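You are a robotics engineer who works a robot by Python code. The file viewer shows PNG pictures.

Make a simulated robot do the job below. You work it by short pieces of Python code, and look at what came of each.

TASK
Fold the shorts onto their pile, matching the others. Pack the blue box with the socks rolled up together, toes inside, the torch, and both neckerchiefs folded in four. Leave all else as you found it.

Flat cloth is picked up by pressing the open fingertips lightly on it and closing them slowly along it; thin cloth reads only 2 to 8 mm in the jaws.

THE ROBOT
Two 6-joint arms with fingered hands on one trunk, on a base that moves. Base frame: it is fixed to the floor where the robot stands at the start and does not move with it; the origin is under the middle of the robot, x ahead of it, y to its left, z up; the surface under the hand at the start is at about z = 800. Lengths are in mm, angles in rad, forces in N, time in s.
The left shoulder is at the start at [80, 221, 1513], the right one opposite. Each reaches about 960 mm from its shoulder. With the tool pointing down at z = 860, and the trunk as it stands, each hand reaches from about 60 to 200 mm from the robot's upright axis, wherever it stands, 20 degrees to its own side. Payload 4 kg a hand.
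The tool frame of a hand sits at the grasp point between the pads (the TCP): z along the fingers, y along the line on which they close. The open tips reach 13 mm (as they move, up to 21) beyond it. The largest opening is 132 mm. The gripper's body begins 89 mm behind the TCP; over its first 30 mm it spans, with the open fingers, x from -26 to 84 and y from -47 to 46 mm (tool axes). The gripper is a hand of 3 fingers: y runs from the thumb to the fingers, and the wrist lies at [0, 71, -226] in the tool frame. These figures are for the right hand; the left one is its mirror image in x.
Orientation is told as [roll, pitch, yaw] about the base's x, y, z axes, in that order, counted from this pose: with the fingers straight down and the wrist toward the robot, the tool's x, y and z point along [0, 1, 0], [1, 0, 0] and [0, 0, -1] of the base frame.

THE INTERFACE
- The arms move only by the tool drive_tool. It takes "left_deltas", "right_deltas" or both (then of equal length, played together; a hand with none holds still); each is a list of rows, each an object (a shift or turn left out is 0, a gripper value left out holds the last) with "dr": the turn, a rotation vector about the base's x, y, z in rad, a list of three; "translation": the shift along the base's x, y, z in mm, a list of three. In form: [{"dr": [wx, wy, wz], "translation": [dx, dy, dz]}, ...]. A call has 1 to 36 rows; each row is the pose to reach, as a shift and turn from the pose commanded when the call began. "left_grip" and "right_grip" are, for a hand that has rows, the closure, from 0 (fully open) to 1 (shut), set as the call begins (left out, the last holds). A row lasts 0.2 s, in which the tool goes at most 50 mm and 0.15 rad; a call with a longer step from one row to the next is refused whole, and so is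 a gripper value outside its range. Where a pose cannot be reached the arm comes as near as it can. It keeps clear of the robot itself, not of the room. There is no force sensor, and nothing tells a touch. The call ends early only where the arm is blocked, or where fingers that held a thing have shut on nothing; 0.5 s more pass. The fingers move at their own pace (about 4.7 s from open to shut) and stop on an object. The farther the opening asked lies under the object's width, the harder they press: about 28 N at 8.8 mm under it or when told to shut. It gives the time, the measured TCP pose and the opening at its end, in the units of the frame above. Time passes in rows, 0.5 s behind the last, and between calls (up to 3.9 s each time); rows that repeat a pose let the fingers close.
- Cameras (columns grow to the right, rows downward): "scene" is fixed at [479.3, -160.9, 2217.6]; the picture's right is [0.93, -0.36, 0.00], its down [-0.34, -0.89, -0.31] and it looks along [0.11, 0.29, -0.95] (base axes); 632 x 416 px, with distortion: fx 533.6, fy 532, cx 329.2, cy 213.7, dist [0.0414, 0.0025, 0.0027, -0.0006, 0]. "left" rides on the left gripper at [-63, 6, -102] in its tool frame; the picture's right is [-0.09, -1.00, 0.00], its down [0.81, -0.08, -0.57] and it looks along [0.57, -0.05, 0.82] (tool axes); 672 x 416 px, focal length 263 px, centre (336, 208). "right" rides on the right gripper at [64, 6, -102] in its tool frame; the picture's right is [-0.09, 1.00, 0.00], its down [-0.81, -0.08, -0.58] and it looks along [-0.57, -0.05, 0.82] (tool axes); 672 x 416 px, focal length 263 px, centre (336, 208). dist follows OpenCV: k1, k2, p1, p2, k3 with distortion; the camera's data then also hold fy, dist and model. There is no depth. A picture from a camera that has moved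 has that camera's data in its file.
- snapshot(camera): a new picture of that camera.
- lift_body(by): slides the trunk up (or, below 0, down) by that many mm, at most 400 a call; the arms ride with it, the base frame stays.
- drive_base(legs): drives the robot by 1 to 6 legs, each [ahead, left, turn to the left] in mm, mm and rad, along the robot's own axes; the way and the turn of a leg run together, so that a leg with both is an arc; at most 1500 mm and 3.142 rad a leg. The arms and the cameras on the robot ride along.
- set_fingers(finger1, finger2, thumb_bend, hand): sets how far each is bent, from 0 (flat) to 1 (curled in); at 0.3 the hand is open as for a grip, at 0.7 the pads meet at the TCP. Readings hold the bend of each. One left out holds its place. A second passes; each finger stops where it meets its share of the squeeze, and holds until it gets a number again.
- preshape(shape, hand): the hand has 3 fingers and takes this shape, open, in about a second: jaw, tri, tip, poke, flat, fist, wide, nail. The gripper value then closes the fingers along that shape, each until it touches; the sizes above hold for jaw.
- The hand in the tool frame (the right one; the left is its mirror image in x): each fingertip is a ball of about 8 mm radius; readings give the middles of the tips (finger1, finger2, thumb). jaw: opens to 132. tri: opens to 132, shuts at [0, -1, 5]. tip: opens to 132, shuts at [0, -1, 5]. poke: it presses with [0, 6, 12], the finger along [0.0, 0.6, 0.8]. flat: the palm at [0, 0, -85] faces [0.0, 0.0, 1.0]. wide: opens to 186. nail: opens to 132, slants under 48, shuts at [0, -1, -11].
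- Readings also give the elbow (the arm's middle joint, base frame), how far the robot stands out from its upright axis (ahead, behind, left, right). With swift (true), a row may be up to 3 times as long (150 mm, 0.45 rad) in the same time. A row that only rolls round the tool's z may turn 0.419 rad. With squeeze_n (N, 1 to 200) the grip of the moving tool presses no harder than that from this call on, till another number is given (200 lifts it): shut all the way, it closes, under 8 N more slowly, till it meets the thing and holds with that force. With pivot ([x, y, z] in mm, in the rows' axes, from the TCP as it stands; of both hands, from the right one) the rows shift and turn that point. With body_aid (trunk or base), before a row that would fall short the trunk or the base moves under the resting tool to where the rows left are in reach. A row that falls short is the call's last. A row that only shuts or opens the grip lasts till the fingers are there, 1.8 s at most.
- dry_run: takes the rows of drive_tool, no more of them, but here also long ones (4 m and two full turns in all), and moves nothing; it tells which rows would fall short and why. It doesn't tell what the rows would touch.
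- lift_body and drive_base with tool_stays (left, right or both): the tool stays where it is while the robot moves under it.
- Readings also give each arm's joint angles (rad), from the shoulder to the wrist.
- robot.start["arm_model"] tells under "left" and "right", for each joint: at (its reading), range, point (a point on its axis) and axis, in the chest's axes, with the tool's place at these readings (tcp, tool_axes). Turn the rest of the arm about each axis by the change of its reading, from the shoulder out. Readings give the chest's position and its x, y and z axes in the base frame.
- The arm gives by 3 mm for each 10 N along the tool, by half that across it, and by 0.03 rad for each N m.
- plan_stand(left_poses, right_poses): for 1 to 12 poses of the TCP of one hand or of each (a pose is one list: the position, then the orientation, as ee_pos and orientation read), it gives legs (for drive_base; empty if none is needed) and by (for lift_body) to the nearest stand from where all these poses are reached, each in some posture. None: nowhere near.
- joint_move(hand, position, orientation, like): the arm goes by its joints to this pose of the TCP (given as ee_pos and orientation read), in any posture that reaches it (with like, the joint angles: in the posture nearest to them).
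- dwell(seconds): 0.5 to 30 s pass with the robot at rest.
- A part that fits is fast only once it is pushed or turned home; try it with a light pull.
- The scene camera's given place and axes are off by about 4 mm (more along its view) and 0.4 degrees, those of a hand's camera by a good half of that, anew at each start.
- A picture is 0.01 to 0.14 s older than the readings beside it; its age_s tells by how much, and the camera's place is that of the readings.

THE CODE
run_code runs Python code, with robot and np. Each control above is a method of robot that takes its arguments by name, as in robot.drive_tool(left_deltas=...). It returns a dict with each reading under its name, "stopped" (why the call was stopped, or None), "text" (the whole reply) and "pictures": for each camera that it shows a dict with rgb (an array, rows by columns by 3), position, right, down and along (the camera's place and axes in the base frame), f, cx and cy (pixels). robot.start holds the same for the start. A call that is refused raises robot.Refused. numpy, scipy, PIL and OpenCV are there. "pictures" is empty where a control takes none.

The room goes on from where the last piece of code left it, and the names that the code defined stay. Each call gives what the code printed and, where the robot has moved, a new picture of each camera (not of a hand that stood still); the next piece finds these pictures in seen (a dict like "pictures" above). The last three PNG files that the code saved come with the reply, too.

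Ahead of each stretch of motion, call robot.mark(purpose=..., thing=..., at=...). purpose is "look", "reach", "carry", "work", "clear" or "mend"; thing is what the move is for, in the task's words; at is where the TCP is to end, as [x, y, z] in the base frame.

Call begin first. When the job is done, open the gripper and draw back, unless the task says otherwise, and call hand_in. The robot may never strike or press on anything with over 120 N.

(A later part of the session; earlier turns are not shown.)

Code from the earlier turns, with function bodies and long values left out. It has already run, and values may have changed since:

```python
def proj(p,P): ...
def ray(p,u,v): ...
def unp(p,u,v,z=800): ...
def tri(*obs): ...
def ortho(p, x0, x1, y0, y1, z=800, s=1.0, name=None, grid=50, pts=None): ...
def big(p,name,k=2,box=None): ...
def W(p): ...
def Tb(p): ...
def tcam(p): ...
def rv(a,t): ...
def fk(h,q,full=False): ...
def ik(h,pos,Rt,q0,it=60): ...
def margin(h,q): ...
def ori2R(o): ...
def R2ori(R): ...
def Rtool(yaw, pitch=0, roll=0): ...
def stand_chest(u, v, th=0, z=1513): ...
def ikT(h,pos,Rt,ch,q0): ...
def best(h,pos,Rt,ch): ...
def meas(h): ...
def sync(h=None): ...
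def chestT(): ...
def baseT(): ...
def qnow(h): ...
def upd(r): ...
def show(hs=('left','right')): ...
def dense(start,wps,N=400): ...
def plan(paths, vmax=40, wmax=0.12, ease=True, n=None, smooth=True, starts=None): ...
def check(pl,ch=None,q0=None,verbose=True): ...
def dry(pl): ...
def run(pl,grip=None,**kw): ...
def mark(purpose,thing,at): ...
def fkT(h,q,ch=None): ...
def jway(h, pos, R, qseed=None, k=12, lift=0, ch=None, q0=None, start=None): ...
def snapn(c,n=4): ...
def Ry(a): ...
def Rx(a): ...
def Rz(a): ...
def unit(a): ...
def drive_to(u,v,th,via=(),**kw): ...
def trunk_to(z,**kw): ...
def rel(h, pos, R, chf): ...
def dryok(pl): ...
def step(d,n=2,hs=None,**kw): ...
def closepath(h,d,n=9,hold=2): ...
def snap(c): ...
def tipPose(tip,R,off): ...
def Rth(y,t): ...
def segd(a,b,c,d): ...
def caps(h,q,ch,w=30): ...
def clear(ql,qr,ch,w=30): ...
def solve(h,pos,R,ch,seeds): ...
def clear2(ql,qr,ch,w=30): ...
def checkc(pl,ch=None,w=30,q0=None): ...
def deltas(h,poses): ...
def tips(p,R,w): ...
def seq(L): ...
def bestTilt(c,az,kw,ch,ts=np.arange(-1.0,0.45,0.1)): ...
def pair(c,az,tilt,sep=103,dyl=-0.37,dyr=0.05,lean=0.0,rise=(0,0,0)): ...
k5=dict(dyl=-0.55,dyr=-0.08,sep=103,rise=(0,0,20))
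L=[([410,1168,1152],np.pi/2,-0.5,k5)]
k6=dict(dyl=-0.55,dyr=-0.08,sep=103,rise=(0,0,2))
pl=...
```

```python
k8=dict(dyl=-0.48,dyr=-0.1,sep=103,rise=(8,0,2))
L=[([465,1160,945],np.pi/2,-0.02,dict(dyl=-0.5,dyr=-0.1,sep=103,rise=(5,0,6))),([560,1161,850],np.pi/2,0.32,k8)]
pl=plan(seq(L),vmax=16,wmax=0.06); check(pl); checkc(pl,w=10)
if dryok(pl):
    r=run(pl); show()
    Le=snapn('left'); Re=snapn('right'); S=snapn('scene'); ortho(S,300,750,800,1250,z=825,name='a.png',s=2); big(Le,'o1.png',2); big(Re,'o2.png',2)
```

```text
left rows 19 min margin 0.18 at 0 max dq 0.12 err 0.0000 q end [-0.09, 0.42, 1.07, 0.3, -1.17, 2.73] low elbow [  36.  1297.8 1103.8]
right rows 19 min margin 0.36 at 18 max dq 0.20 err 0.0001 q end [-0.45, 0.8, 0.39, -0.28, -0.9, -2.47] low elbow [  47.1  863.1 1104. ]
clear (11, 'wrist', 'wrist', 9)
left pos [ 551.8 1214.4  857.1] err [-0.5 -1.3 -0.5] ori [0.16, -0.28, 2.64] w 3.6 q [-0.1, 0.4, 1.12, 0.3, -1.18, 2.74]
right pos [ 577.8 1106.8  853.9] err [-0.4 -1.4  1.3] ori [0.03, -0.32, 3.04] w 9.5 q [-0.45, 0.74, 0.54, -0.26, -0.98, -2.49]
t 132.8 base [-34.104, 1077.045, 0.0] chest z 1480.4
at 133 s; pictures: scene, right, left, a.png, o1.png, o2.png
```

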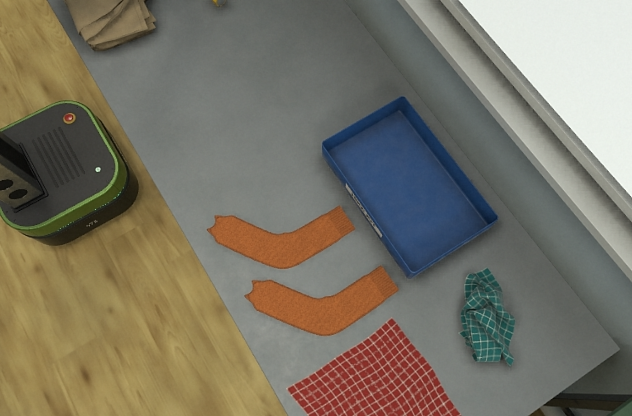

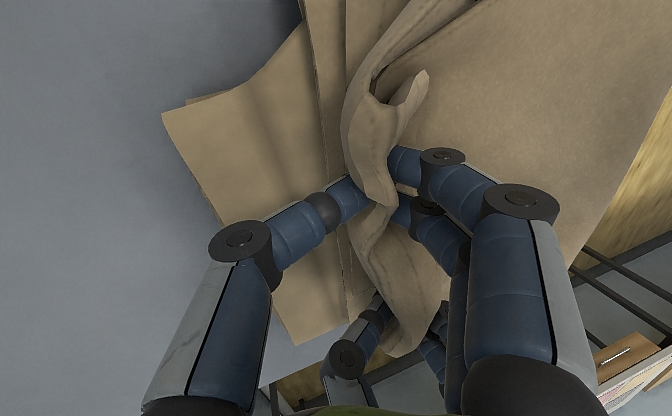

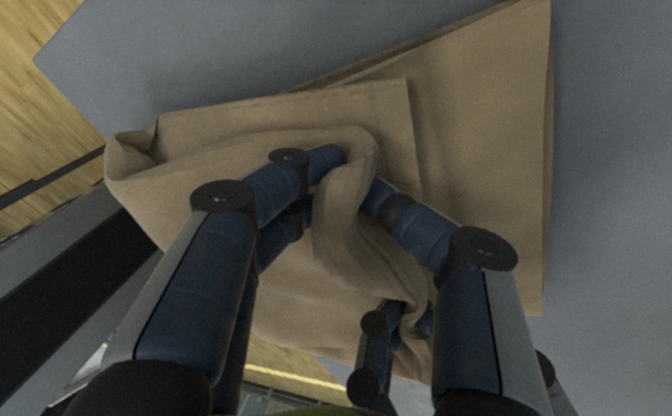

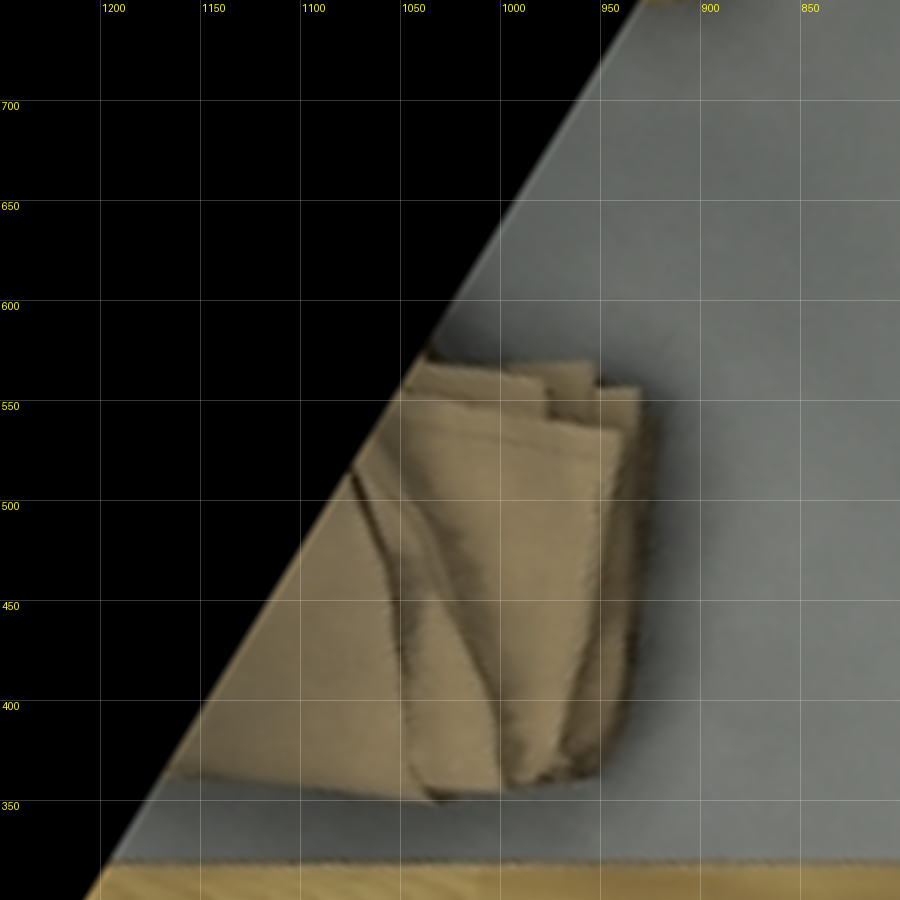

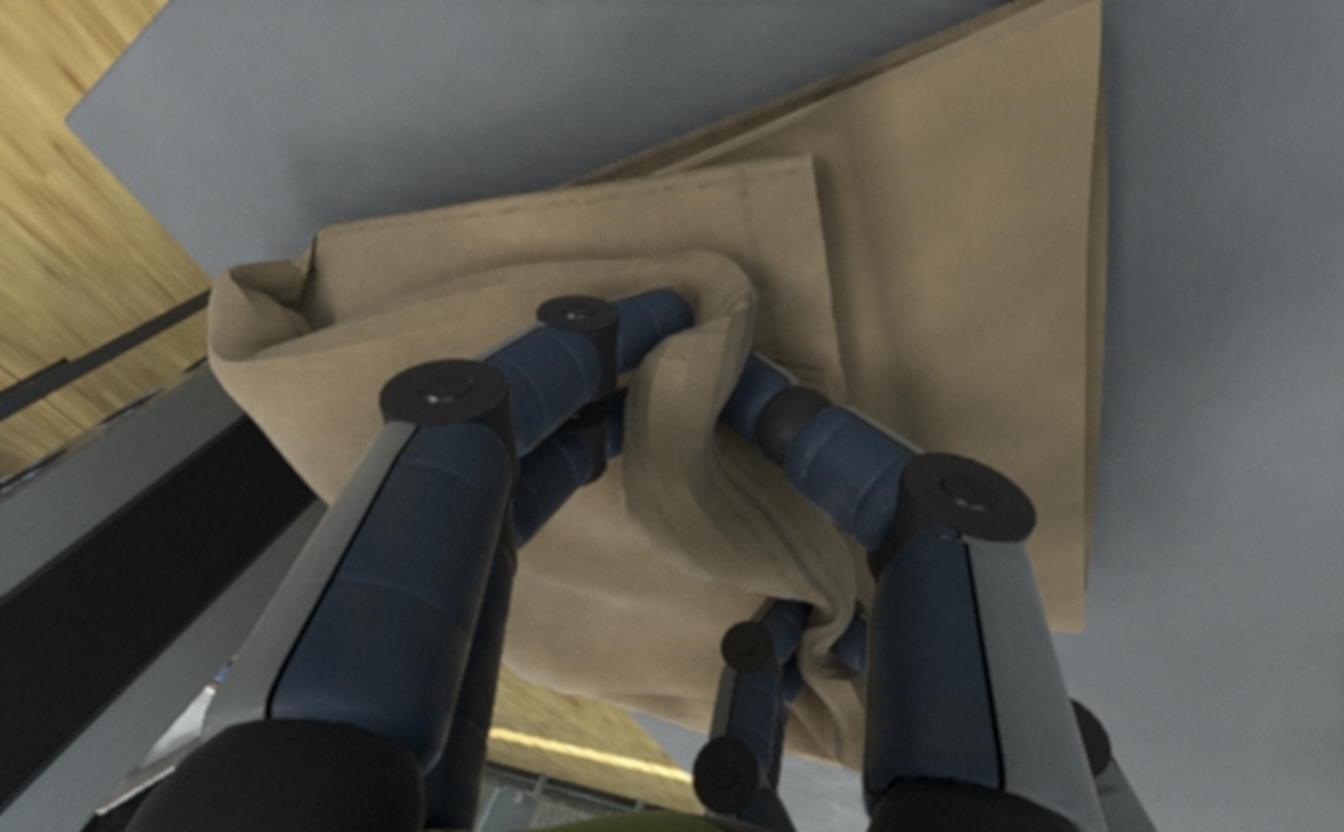

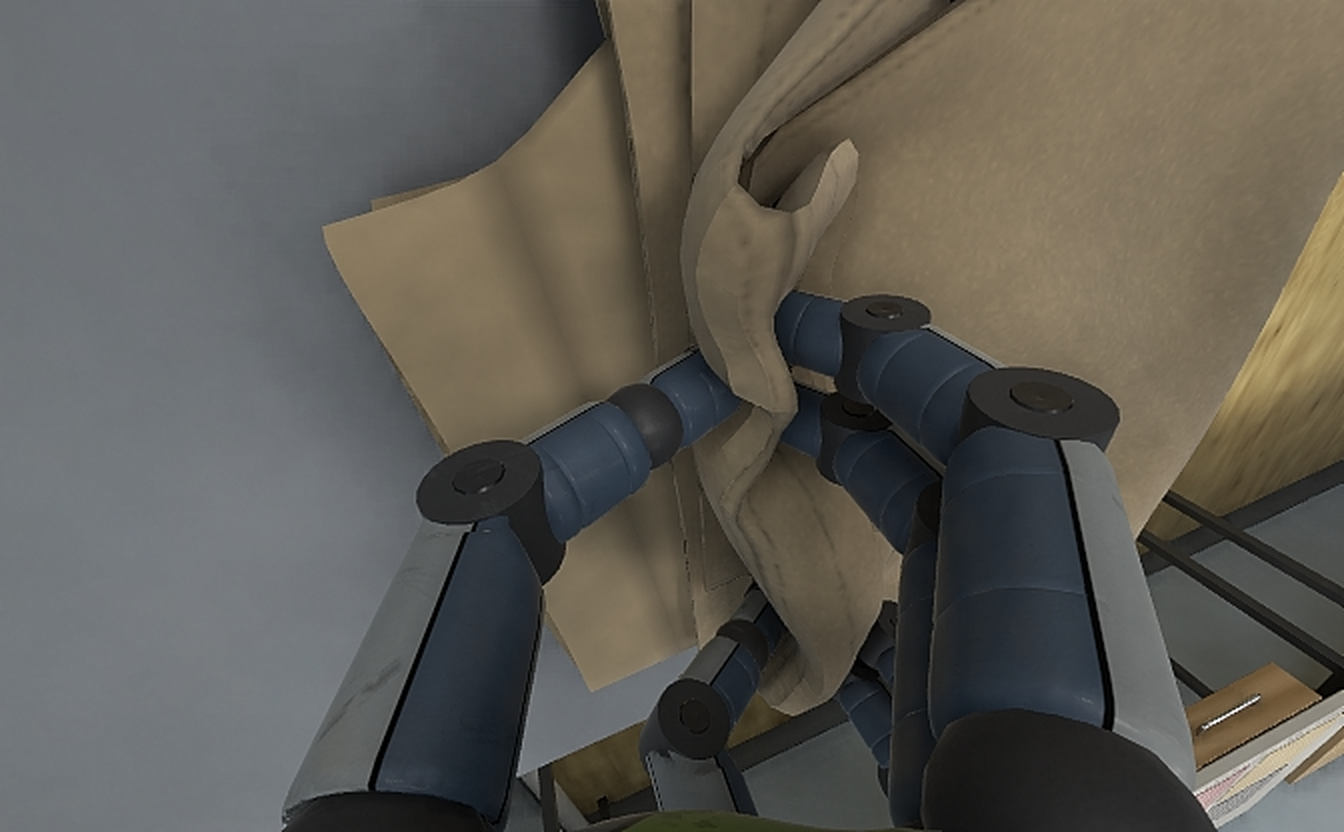

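```python
k9=dict(dyl=-0.45,dyr=-0.1,sep=106,rise=(8,0,2))
pl=plan(seq([([572,1160,846],np.pi/2,0.25,k9)]),vmax=6,wmax=0.04); r=run(pl)
RLo=Ry(-0.03)@Rtool(np.pi-0.45); RRo=Ry(-0.03)@Rtool(np.pi-0.12)
pl=plan({'left':[([570,1214,860],RLo)],'right':[([590,1104,860],RRo)]},n=11); check(pl)
mark('clear','shorts',[660,1104,862]); r=run(pl,grip={'left':0.5,'right':0.5}); show()
Le=snapn('left'); Re=snapn('right'); S=snapn('scene'); big(Le,'o1.png',2); big(Re,'o2.png',2)
```

```text
left rows 11 min margin 0.25 at 0 max dq 0.03 err 0.0001 q end [-0.11, 0.22, 1.34, 0.27, -0.88, 2.7] low elbow [ 160.  1283.7 1124. ]
right rows 11 min margin 0.48 at 0 max dq 0.07 err 0.0001 q end [-0.5, 0.47, 0.97, -0.52, -0.89, -2.31] low elbow [ 219.1  952.7 1163.9]
left pos [ 569.6 1212.9  858.5] err [-0.4 -1.1 -1.5] ori [-0.01, 0.03, 2.69] w 66.2 q [-0.12, 0.21, 1.36, 0.27, -0.89, 2.71]
right pos [ 590.4 1102.2  860.3] err [ 0.4 -1.8  0.3] ori [-0.0, 0.03, 3.03] w 65.4 q [-0.5, 0.45, 1.02, -0.51, -0.9, -2.32]
t 136.9 base [-34.006, 1077.025, 0.0] chest z 1480.3
at 137 s; pictures: scene, right, left, o1.png, o2.png
```

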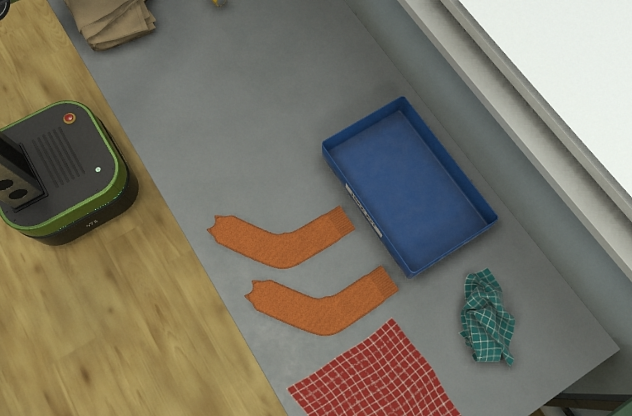

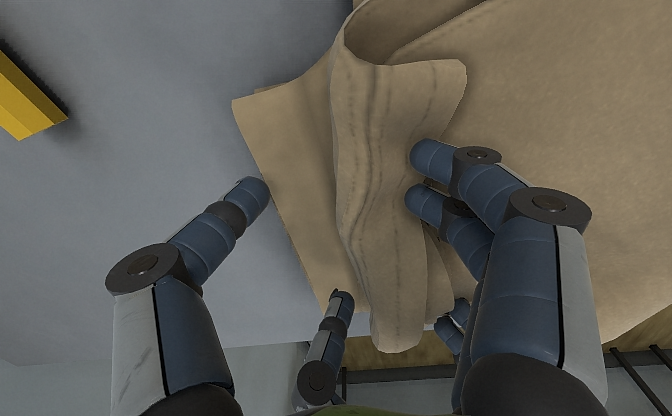

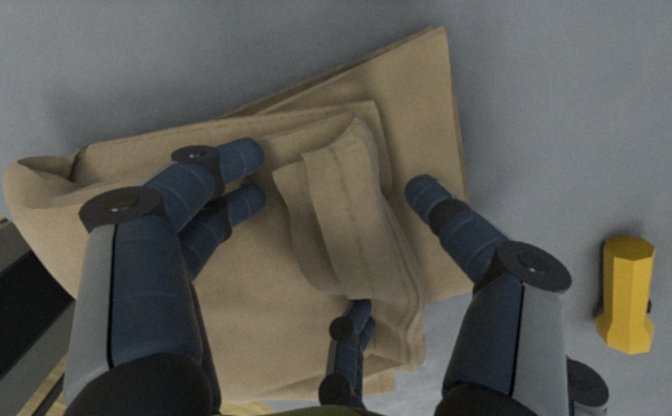

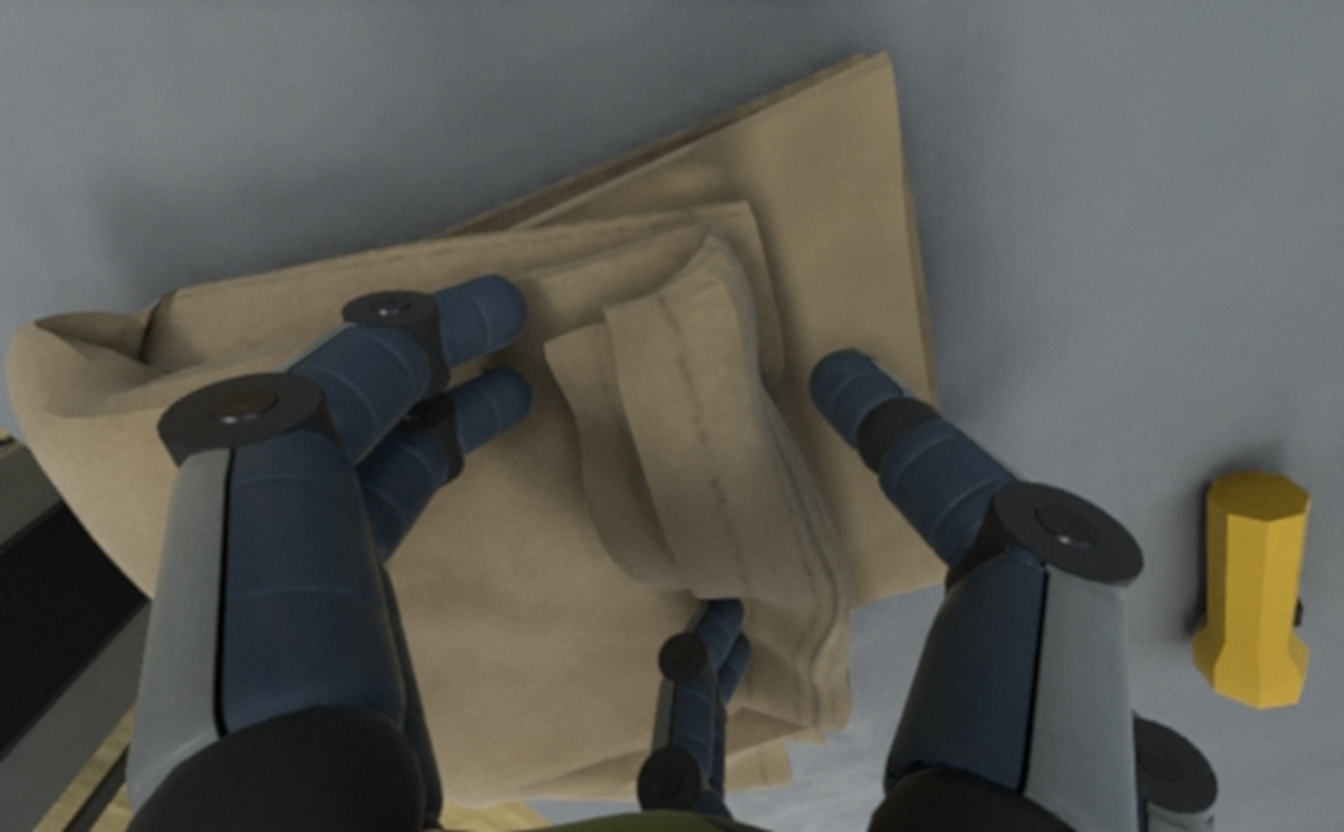

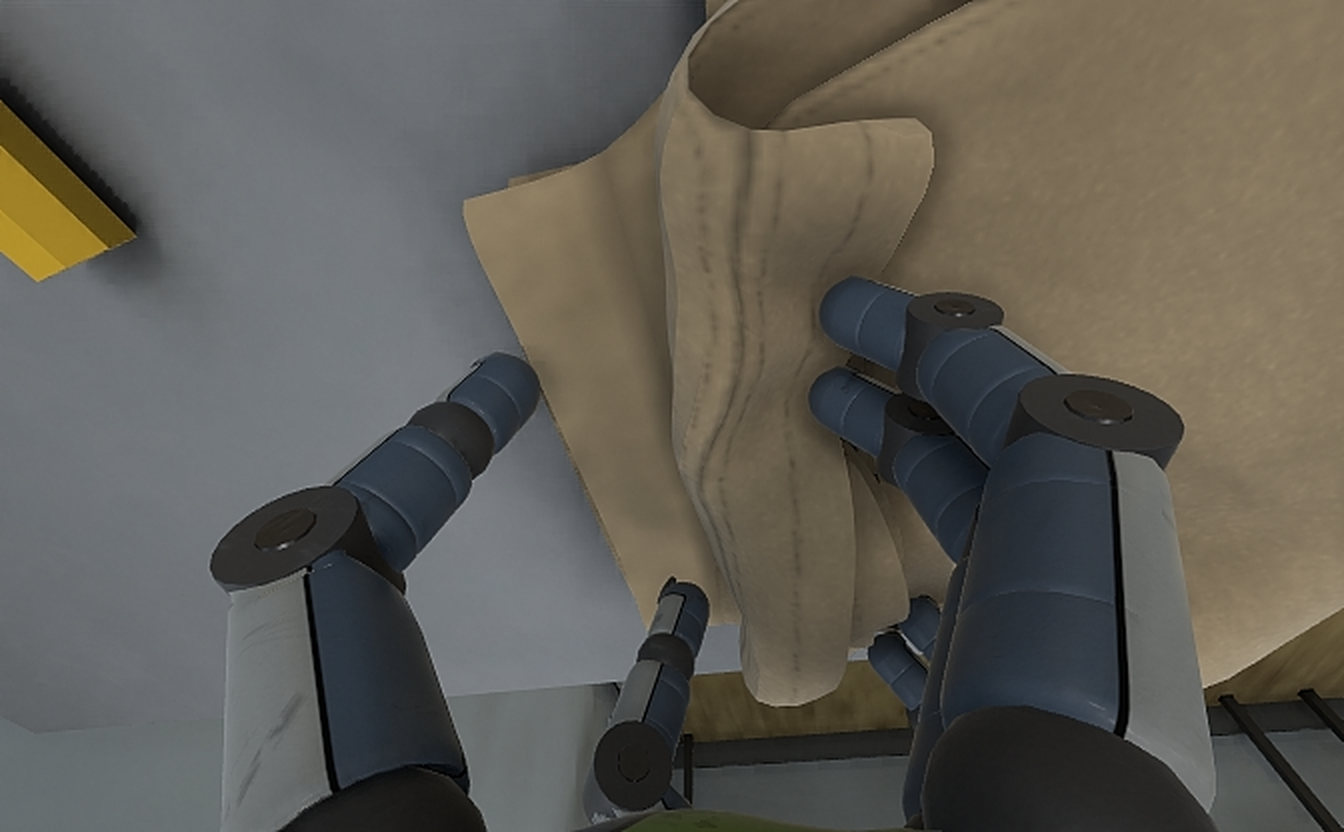

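```python
r=trunk_to(1410,tool_stays='both'); snap('scene'); sync(); show()
FG=np.array([0,40.5,5.3])
RLs=Ry(-0.12)@Rtool(np.pi-0.35); RRs=Ry(-0.12)@Rtool(np.pi-0.15)
def fp(p,R): return tipPose(p,R,FG)
wl=[fp([536,1212,848],RLs),fp([575,1208,849],RLs),fp([610,1208,850],RLs)]
wr=[fp([552,1104,852],RRs),fp([585,1104,851],RRs),fp([618,1104,851],RRs)]
pl=plan({'left':wl,'right':wr},vmax=10,wmax=0.05); check(pl); checkc(pl,w=66)
if dryok(pl):
    mark('work','shorts',[700,1100,858]); r=run(pl); show()
    Le=snapn('left'); Re=snapn('right'); big(Le,'o1.png',2); big(Re,'o2.png',2)
```

```text
left pos [ 570.5 1213.1  859.2] err [0. 0. 0.] ori [-0.01, 0.03, 2.7] w 66.2 q [-0.12, 0.21, 1.57, 0.24, -1.09, 2.77]
right pos [ 590.  1101.9  860.5] err [0. 0. 0.] ori [-0.0, 0.03, 3.02] w 65.7 q [-0.5, 0.42, 1.27, -0.44, -1.1, -2.44]
t 138.6 base [-33.986, 1077.123, 0.0] chest z 1410.0
left rows 12 min margin 0.08 at 3 max dq 0.05 err 0.0001 q end [-0.15, 0.38, 1.3, 0.15, -0.88, 2.88] low elbow [ 144.9 1280.5 1048.3]
right rows 12 min margin 0.57 at 0 max dq 0.05 err 0.0000 q end [-0.45, 0.57, 0.99, -0.53, -0.91, -2.34] low elbow [ 197.1  941.4 1077.8]
clear (-14, 'wrist', 'wrist', 6)
left pos [ 646.6 1193.8  859.4] err [-0.6 -0.3 -0.4] ori [-0.04, 0.11, 2.78] w 66.0 q [-0.16, 0.36, 1.33, 0.15, -0.89, 2.88]
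right pos [ 657.3 1098.2  861.2] err [0.2 0.3 0.1] ori [-0.01, 0.12, 2.99] w 65.4 q [-0.46, 0.56, 1.03, -0.54, -0.93, -2.35]
t 141.5 base [-33.986, 1077.123, 0.0] chest z 1410.3
at 142 s; pictures: scene, right, left, o1.png, o2.png
```

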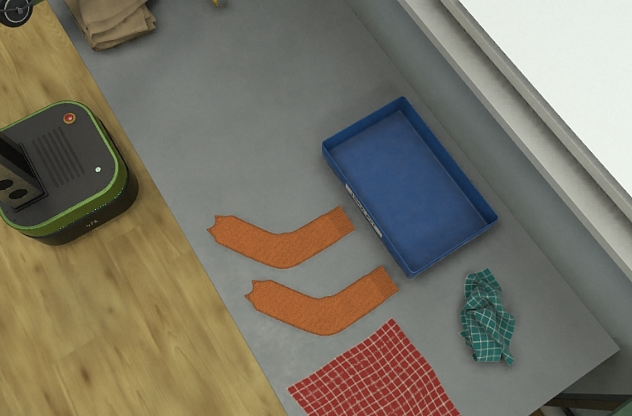

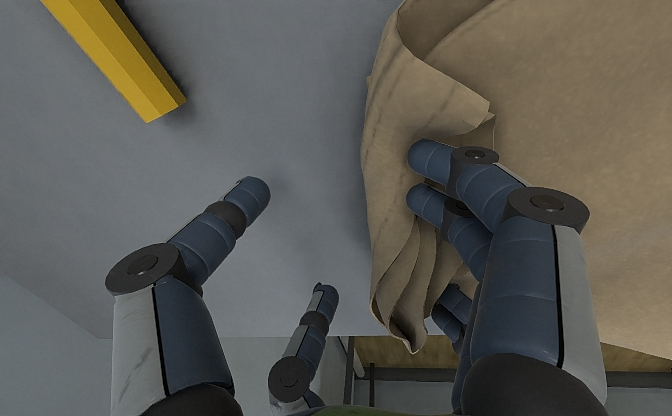

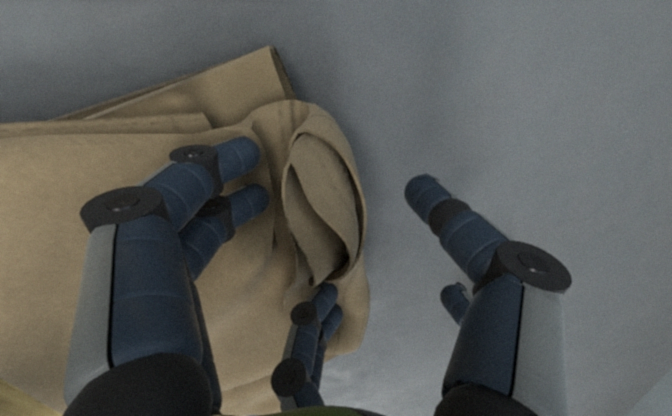

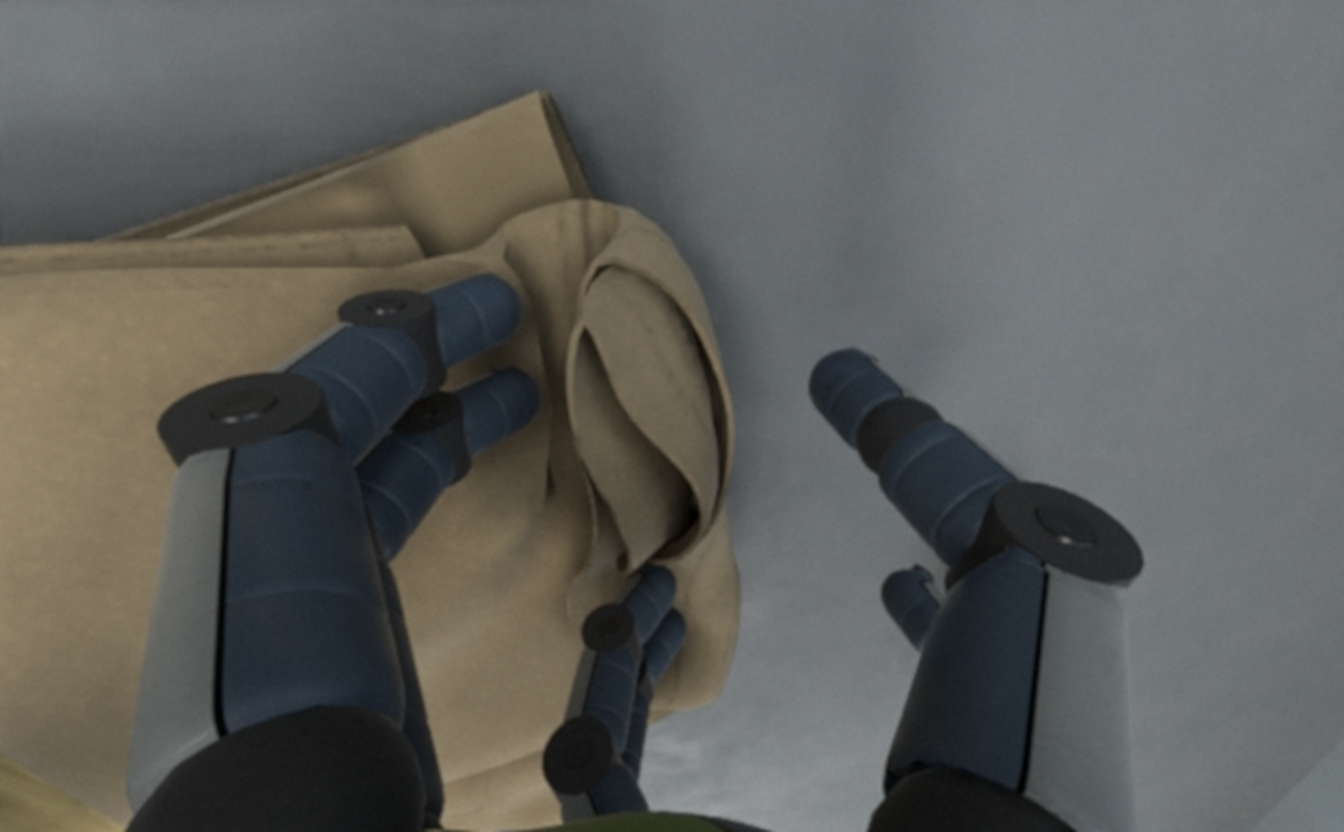

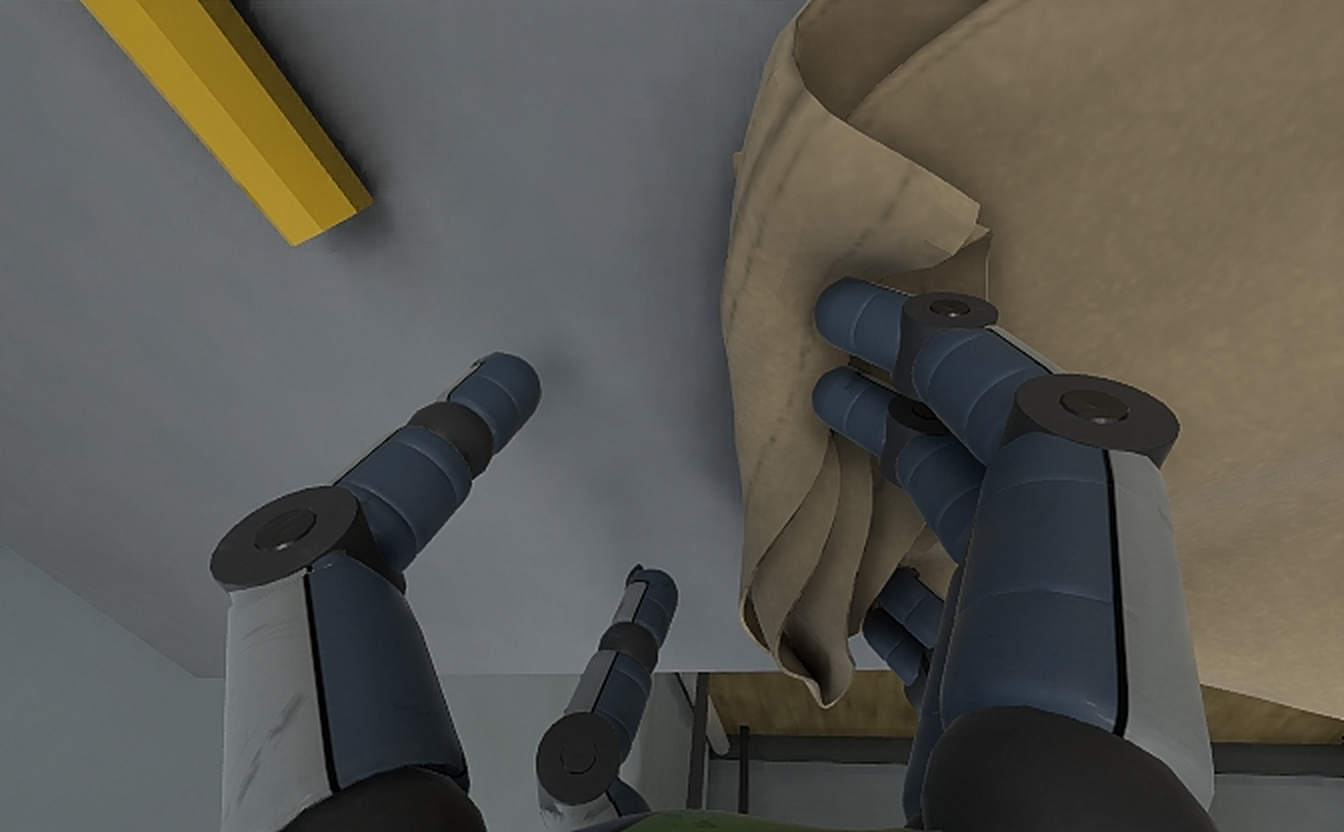

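```python
RLs=Ry(-0.14)@Rtool(np.pi-0.45)
wl=[fp([635,1216,857],RLs),fp([672,1216,856],RLs)]
wr=[fp([634,1102,864],RRs),fp([678,1100,862],RRs)]
pl=plan({'left':wl,'right':wr},vmax=10,wmax=0.05); check(pl); checkc(pl,w=66)
if dryok(pl):
    r=run(pl); show()
    Le=snapn('left'); Re=snapn('right'); big(Le,'o1.png',2); big(Re,'o2.png',2); S=snapn('scene'); ortho(S,300,750,800,1250,z=825,name='a.png',s=2)
```

```text
left rows 9 min margin 0.14 at 0 max dq 0.06 err 0.0001 q end [-0.12, 0.56, 1.02, 0.28, -0.8, 2.67] low elbow [ 216.9 1271.  1078. ]
right rows 9 min margin 0.56 at 8 max dq 0.08 err 0.0001 q end [-0.41, 0.81, 0.59, -0.58, -0.75, -2.28] low elbow [ 254.9  958.7 1117.3]
clear (-12, 'wrist', 'wrist', 0)
left pos [ 707.1 1198.2  865.6] err [-0.2 -0.2 -0.7] ori [-0.06, 0.13, 2.68] w 65.8 q [-0.12, 0.54, 1.06, 0.27, -0.81, 2.68]
right pos [ 718.1 1094.2  870.9] err [ 1.   0.3 -1.2] ori [-0.01, 0.12, 2.99] w 66.0 q [-0.41, 0.78, 0.66, -0.58, -0.78, -2.3]
t 144.6 base [-33.986, 1077.123, 0.0] chest z 1410.2
at 145 s; pictures: scene, right, left, o1.png, o2.png, a.png
```

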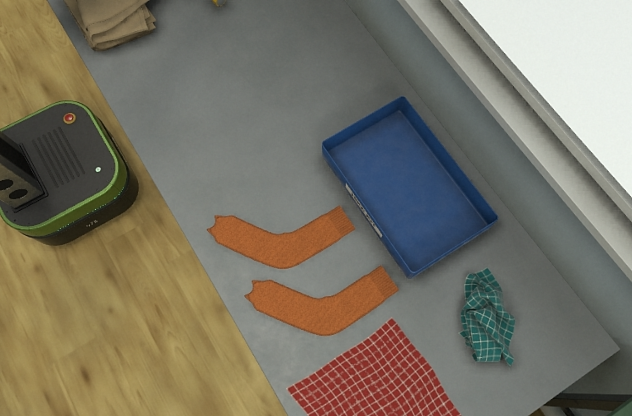

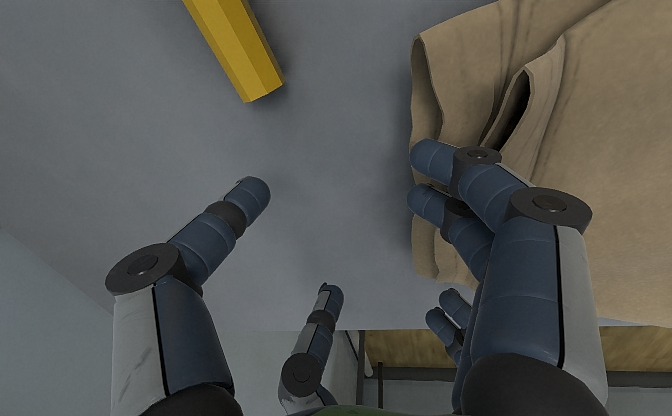

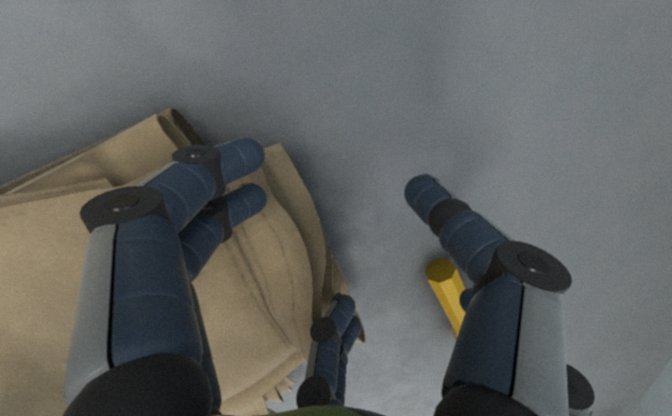

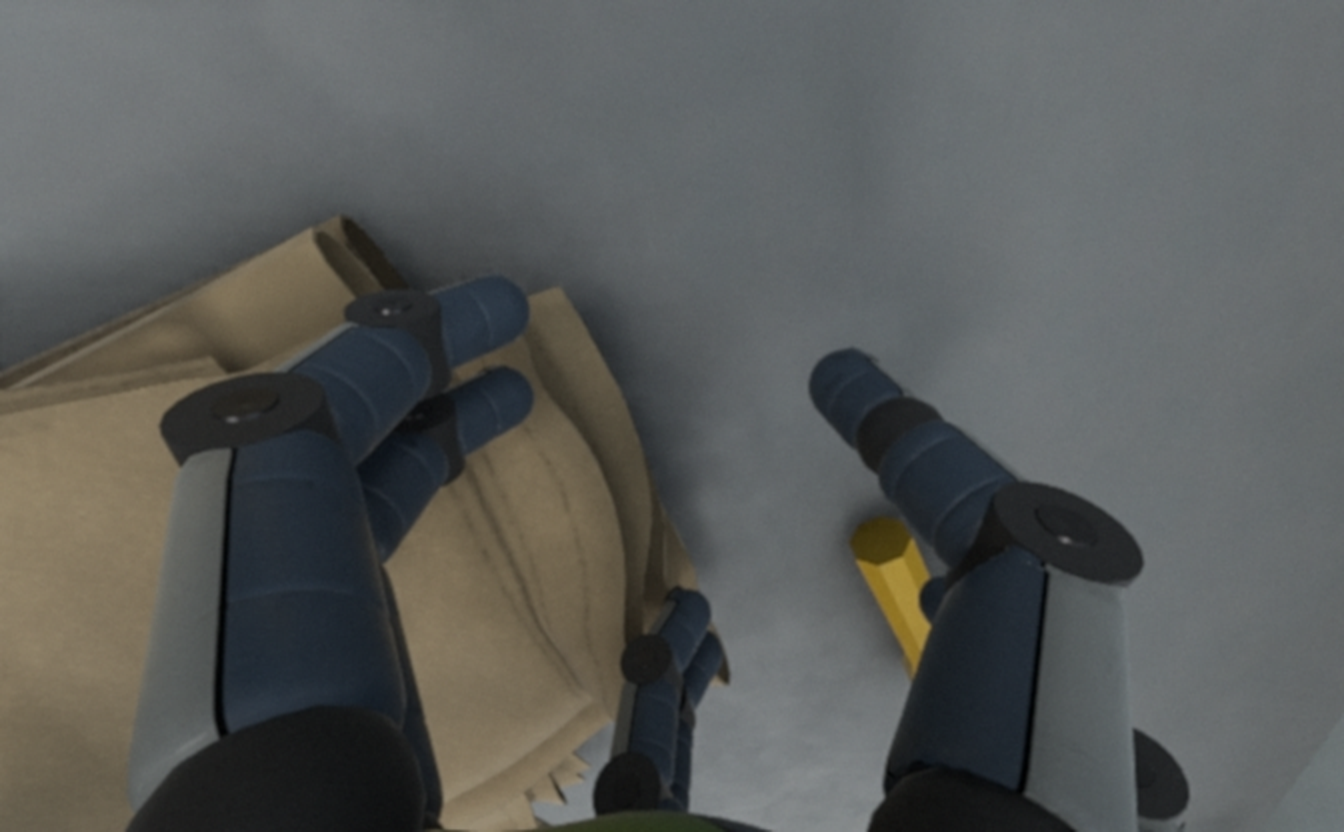

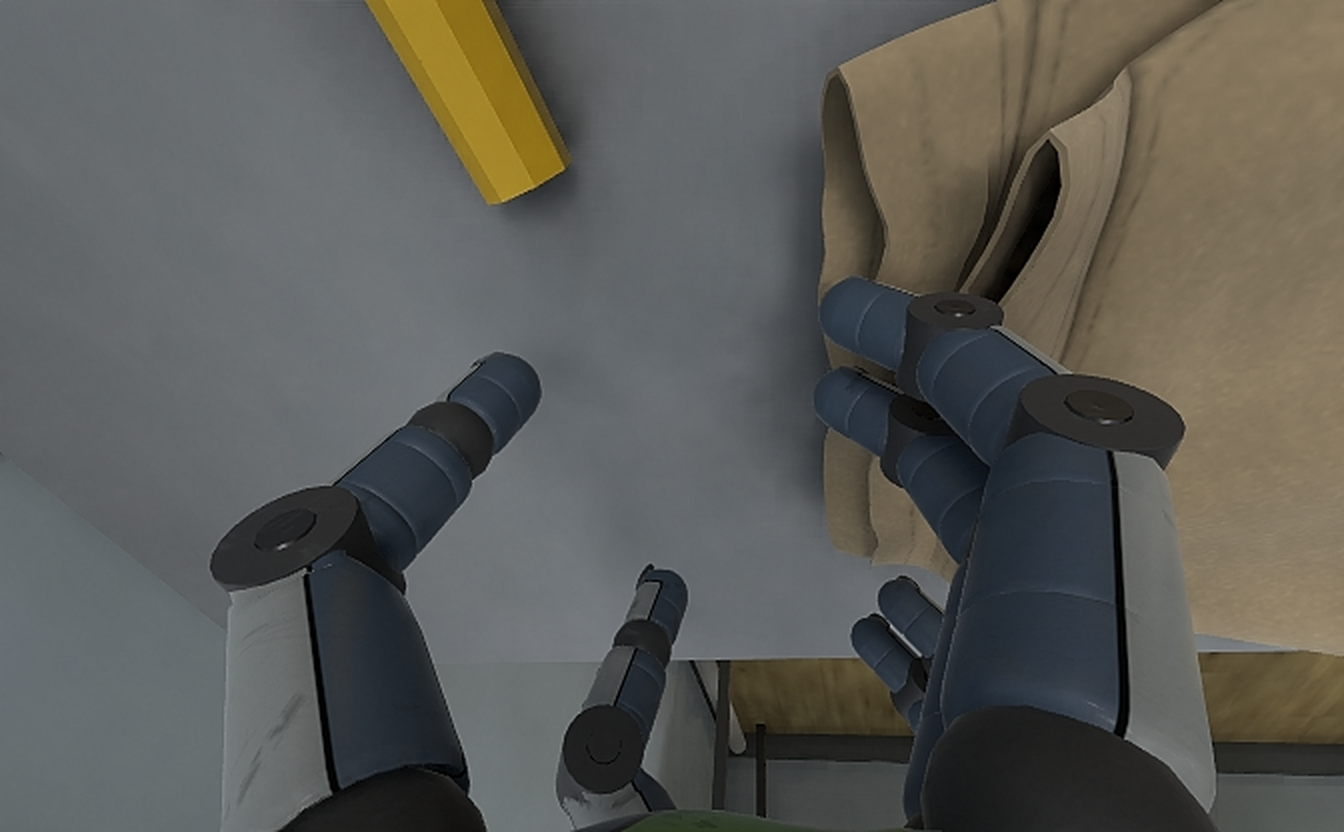

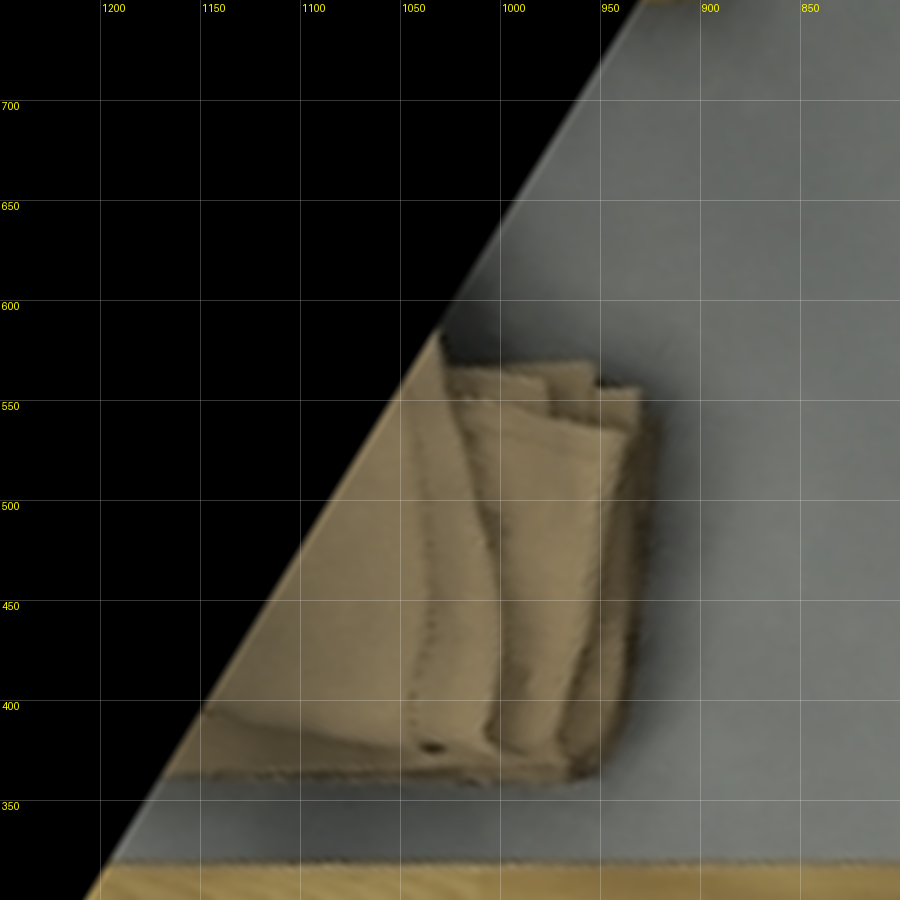

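```python
wl=[([700,1215,930],RLs),([560,1300,1010],Ry(-0.05)@Rtool(np.pi-0.45))]
wr=[([705,1080,935],RRs),([520,990,1010],Ry(0.0)@Rtool(np.pi-0.3))]
pl=plan({'left':wl,'right':wr},vmax=35,wmax=0.1); check(pl); checkc(pl,w=66)
if dryok(pl):
    mark('clear','shorts',wr[-1][0]); r=run(pl); show()
    Le=snapn('left'); Re=snapn('right'); ortho(Le,300,750,850,1330,z=830,name='o1.png',s=2); ortho(Re,300,750,850,1330,z=830,name='o2.png',s=2)
```

```text
left rows 10 min margin 0.28 at 5 max dq 0.12 err 0.0001 q end [0.07, 0.29, 1.91, 0.33, -1.52, 2.71] low elbow [ 186.8 1308.1 1062.1]
right rows 10 min margin 0.38 at 9 max dq 0.19 err 0.0001 q end [-0.36, 0.28, 1.93, -0.41, -1.62, -2.63] low elbow [ 175.3  905.5 1060.9]
clear (6, 'wrist', 'wrist', 0)
left pos [ 560.3 1299.5 1009.6] err [ 0.3 -0.5 -0.4] ori [-0.02, 0.05, 2.69] w 65.8 q [0.08, 0.28, 1.92, 0.34, -1.52, 2.71]
right pos [ 519.7  989.6 1009.2] err [-0.3 -0.4 -0.8] ori [0.0, 0.01, 2.84] w 66.0 q [-0.37, 0.27, 1.95, -0.42, -1.62, -2.62]
t 147.8 base [-33.986, 1077.123, 0.0] chest z 1410.3
at 148 s; pictures: scene, right, left, o1.png, o2.png
```

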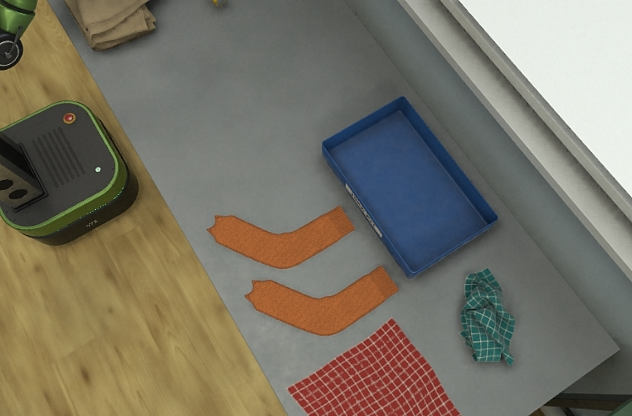

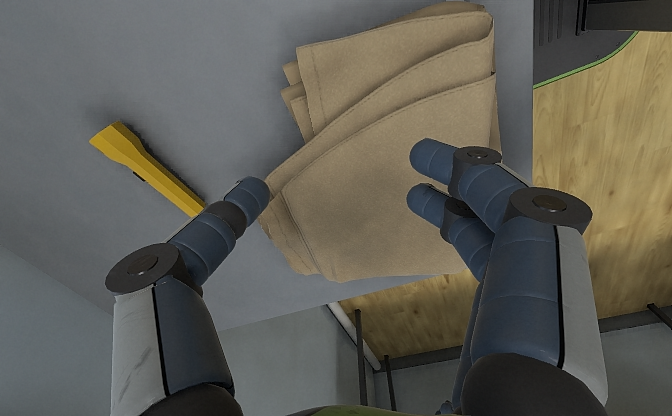

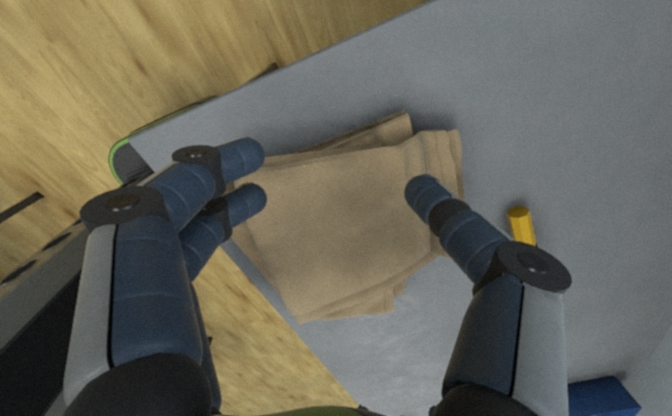

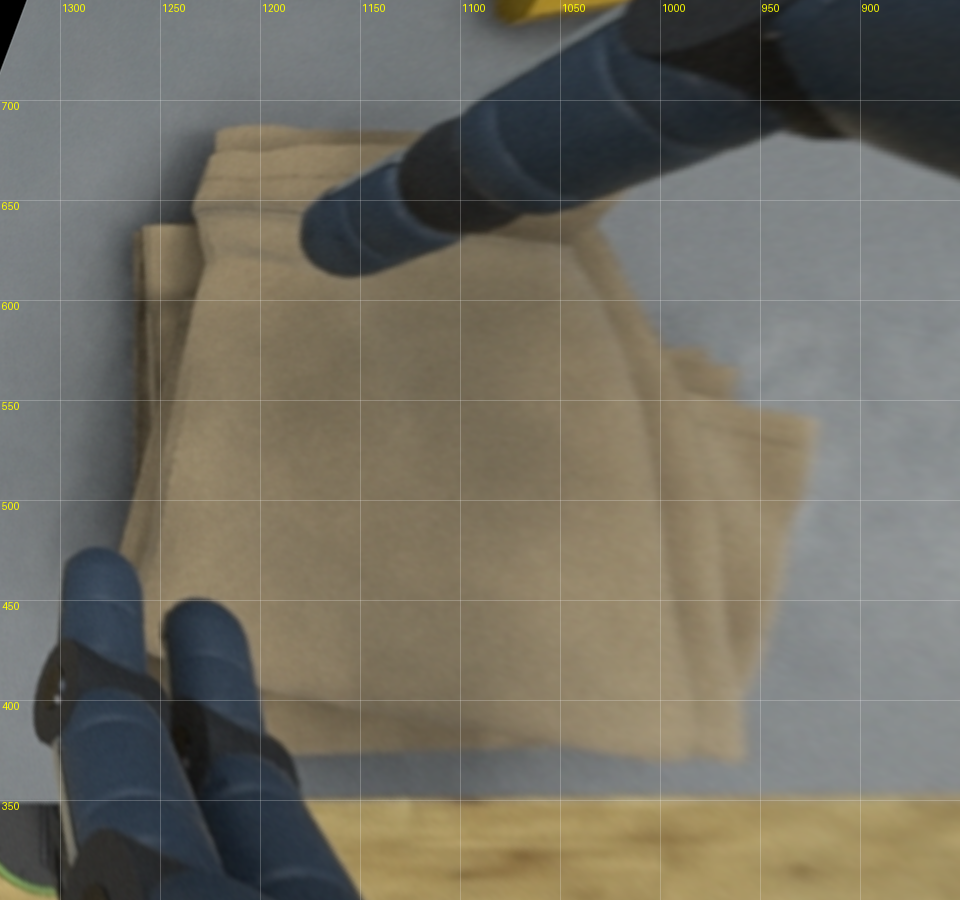

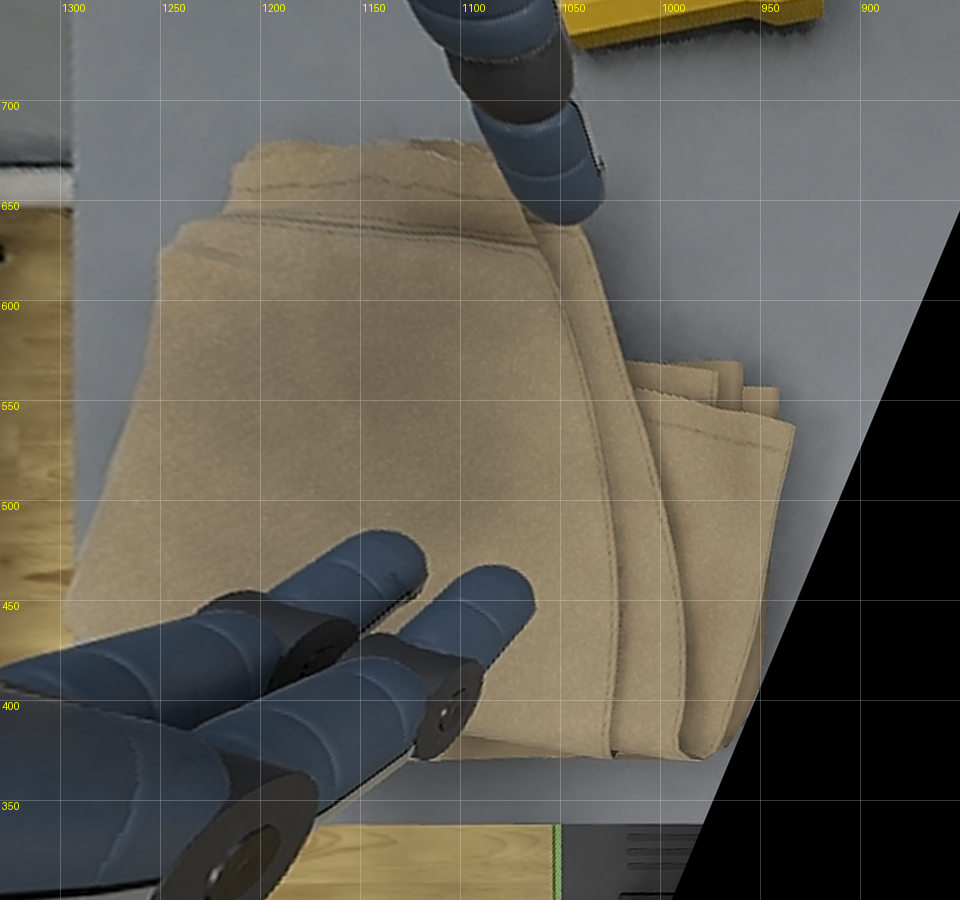

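```python
RLp=Rtool(2.7); RRp=Rtool(2.85)
wl=[([510,1225,900],RLp),([497,1205,849],RLp)]
wr=[([475,1060,900],RRp),([468,1078,849],RRp)]
pl=plan({'left':wl,'right':wr},vmax=28); check(pl); checkc(pl,w=66)
if dryok(pl):
    mark('work','shorts',[436,1073,845]); r=run(pl); show()
    r=step({'left':[0,0,-4],'right':[0,0,-4]}); show()
```

```text
left rows 9 min margin 0.17 at 8 max dq 0.07 err 0.0000 q end [-0.16, 0.04, 1.75, 0.2, -1.12, 2.83] low elbow [  95.1 1288.7 1037.6]
right rows 9 min margin 0.39 at 0 max dq 0.06 err 0.0000 q end [-0.6, 0.14, 1.63, -0.54, -1.32, -2.24] low elbow [ 116.6  905.7 1044.6]
clear (17, 'wrist', 'wrist', 8)
left pos [ 497.7 1205.4  853.3] err [0.7 0.4 4.3] ori [-0.0, 0.0, 2.69] w 65.5 q [-0.16, 0.04, 1.76, 0.2, -1.13, 2.83]
right pos [ 467.3 1076.6  853.4] err [-0.7 -1.4  4.4] ori [0.0, 0.0, 2.85] w 65.0 q [-0.6, 0.13, 1.65, -0.55, -1.34, -2.24]
t 150.1 base [-34.006, 1077.025, 0.0] chest z 1410.7
left pos [ 498.2 1205.2  852.8] err [1.2 0.2 7.8] ori [-0.01, 0.0, 2.69] w 65.7 q [-0.16, 0.04, 1.76, 0.2, -1.13, 2.83]
right pos [ 467.5 1076.3  853. ] err [-0.5 -1.7  8. ] ori [0.0, 0.0, 2.85] w 65.8 q [-0.6, 0.14, 1.64, -0.54, -1.33, -2.25]
t 151.1 base [-33.986, 1077.123, 0.0] chest z 1410.5
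at 151 s; pictures: scene, right, left
```

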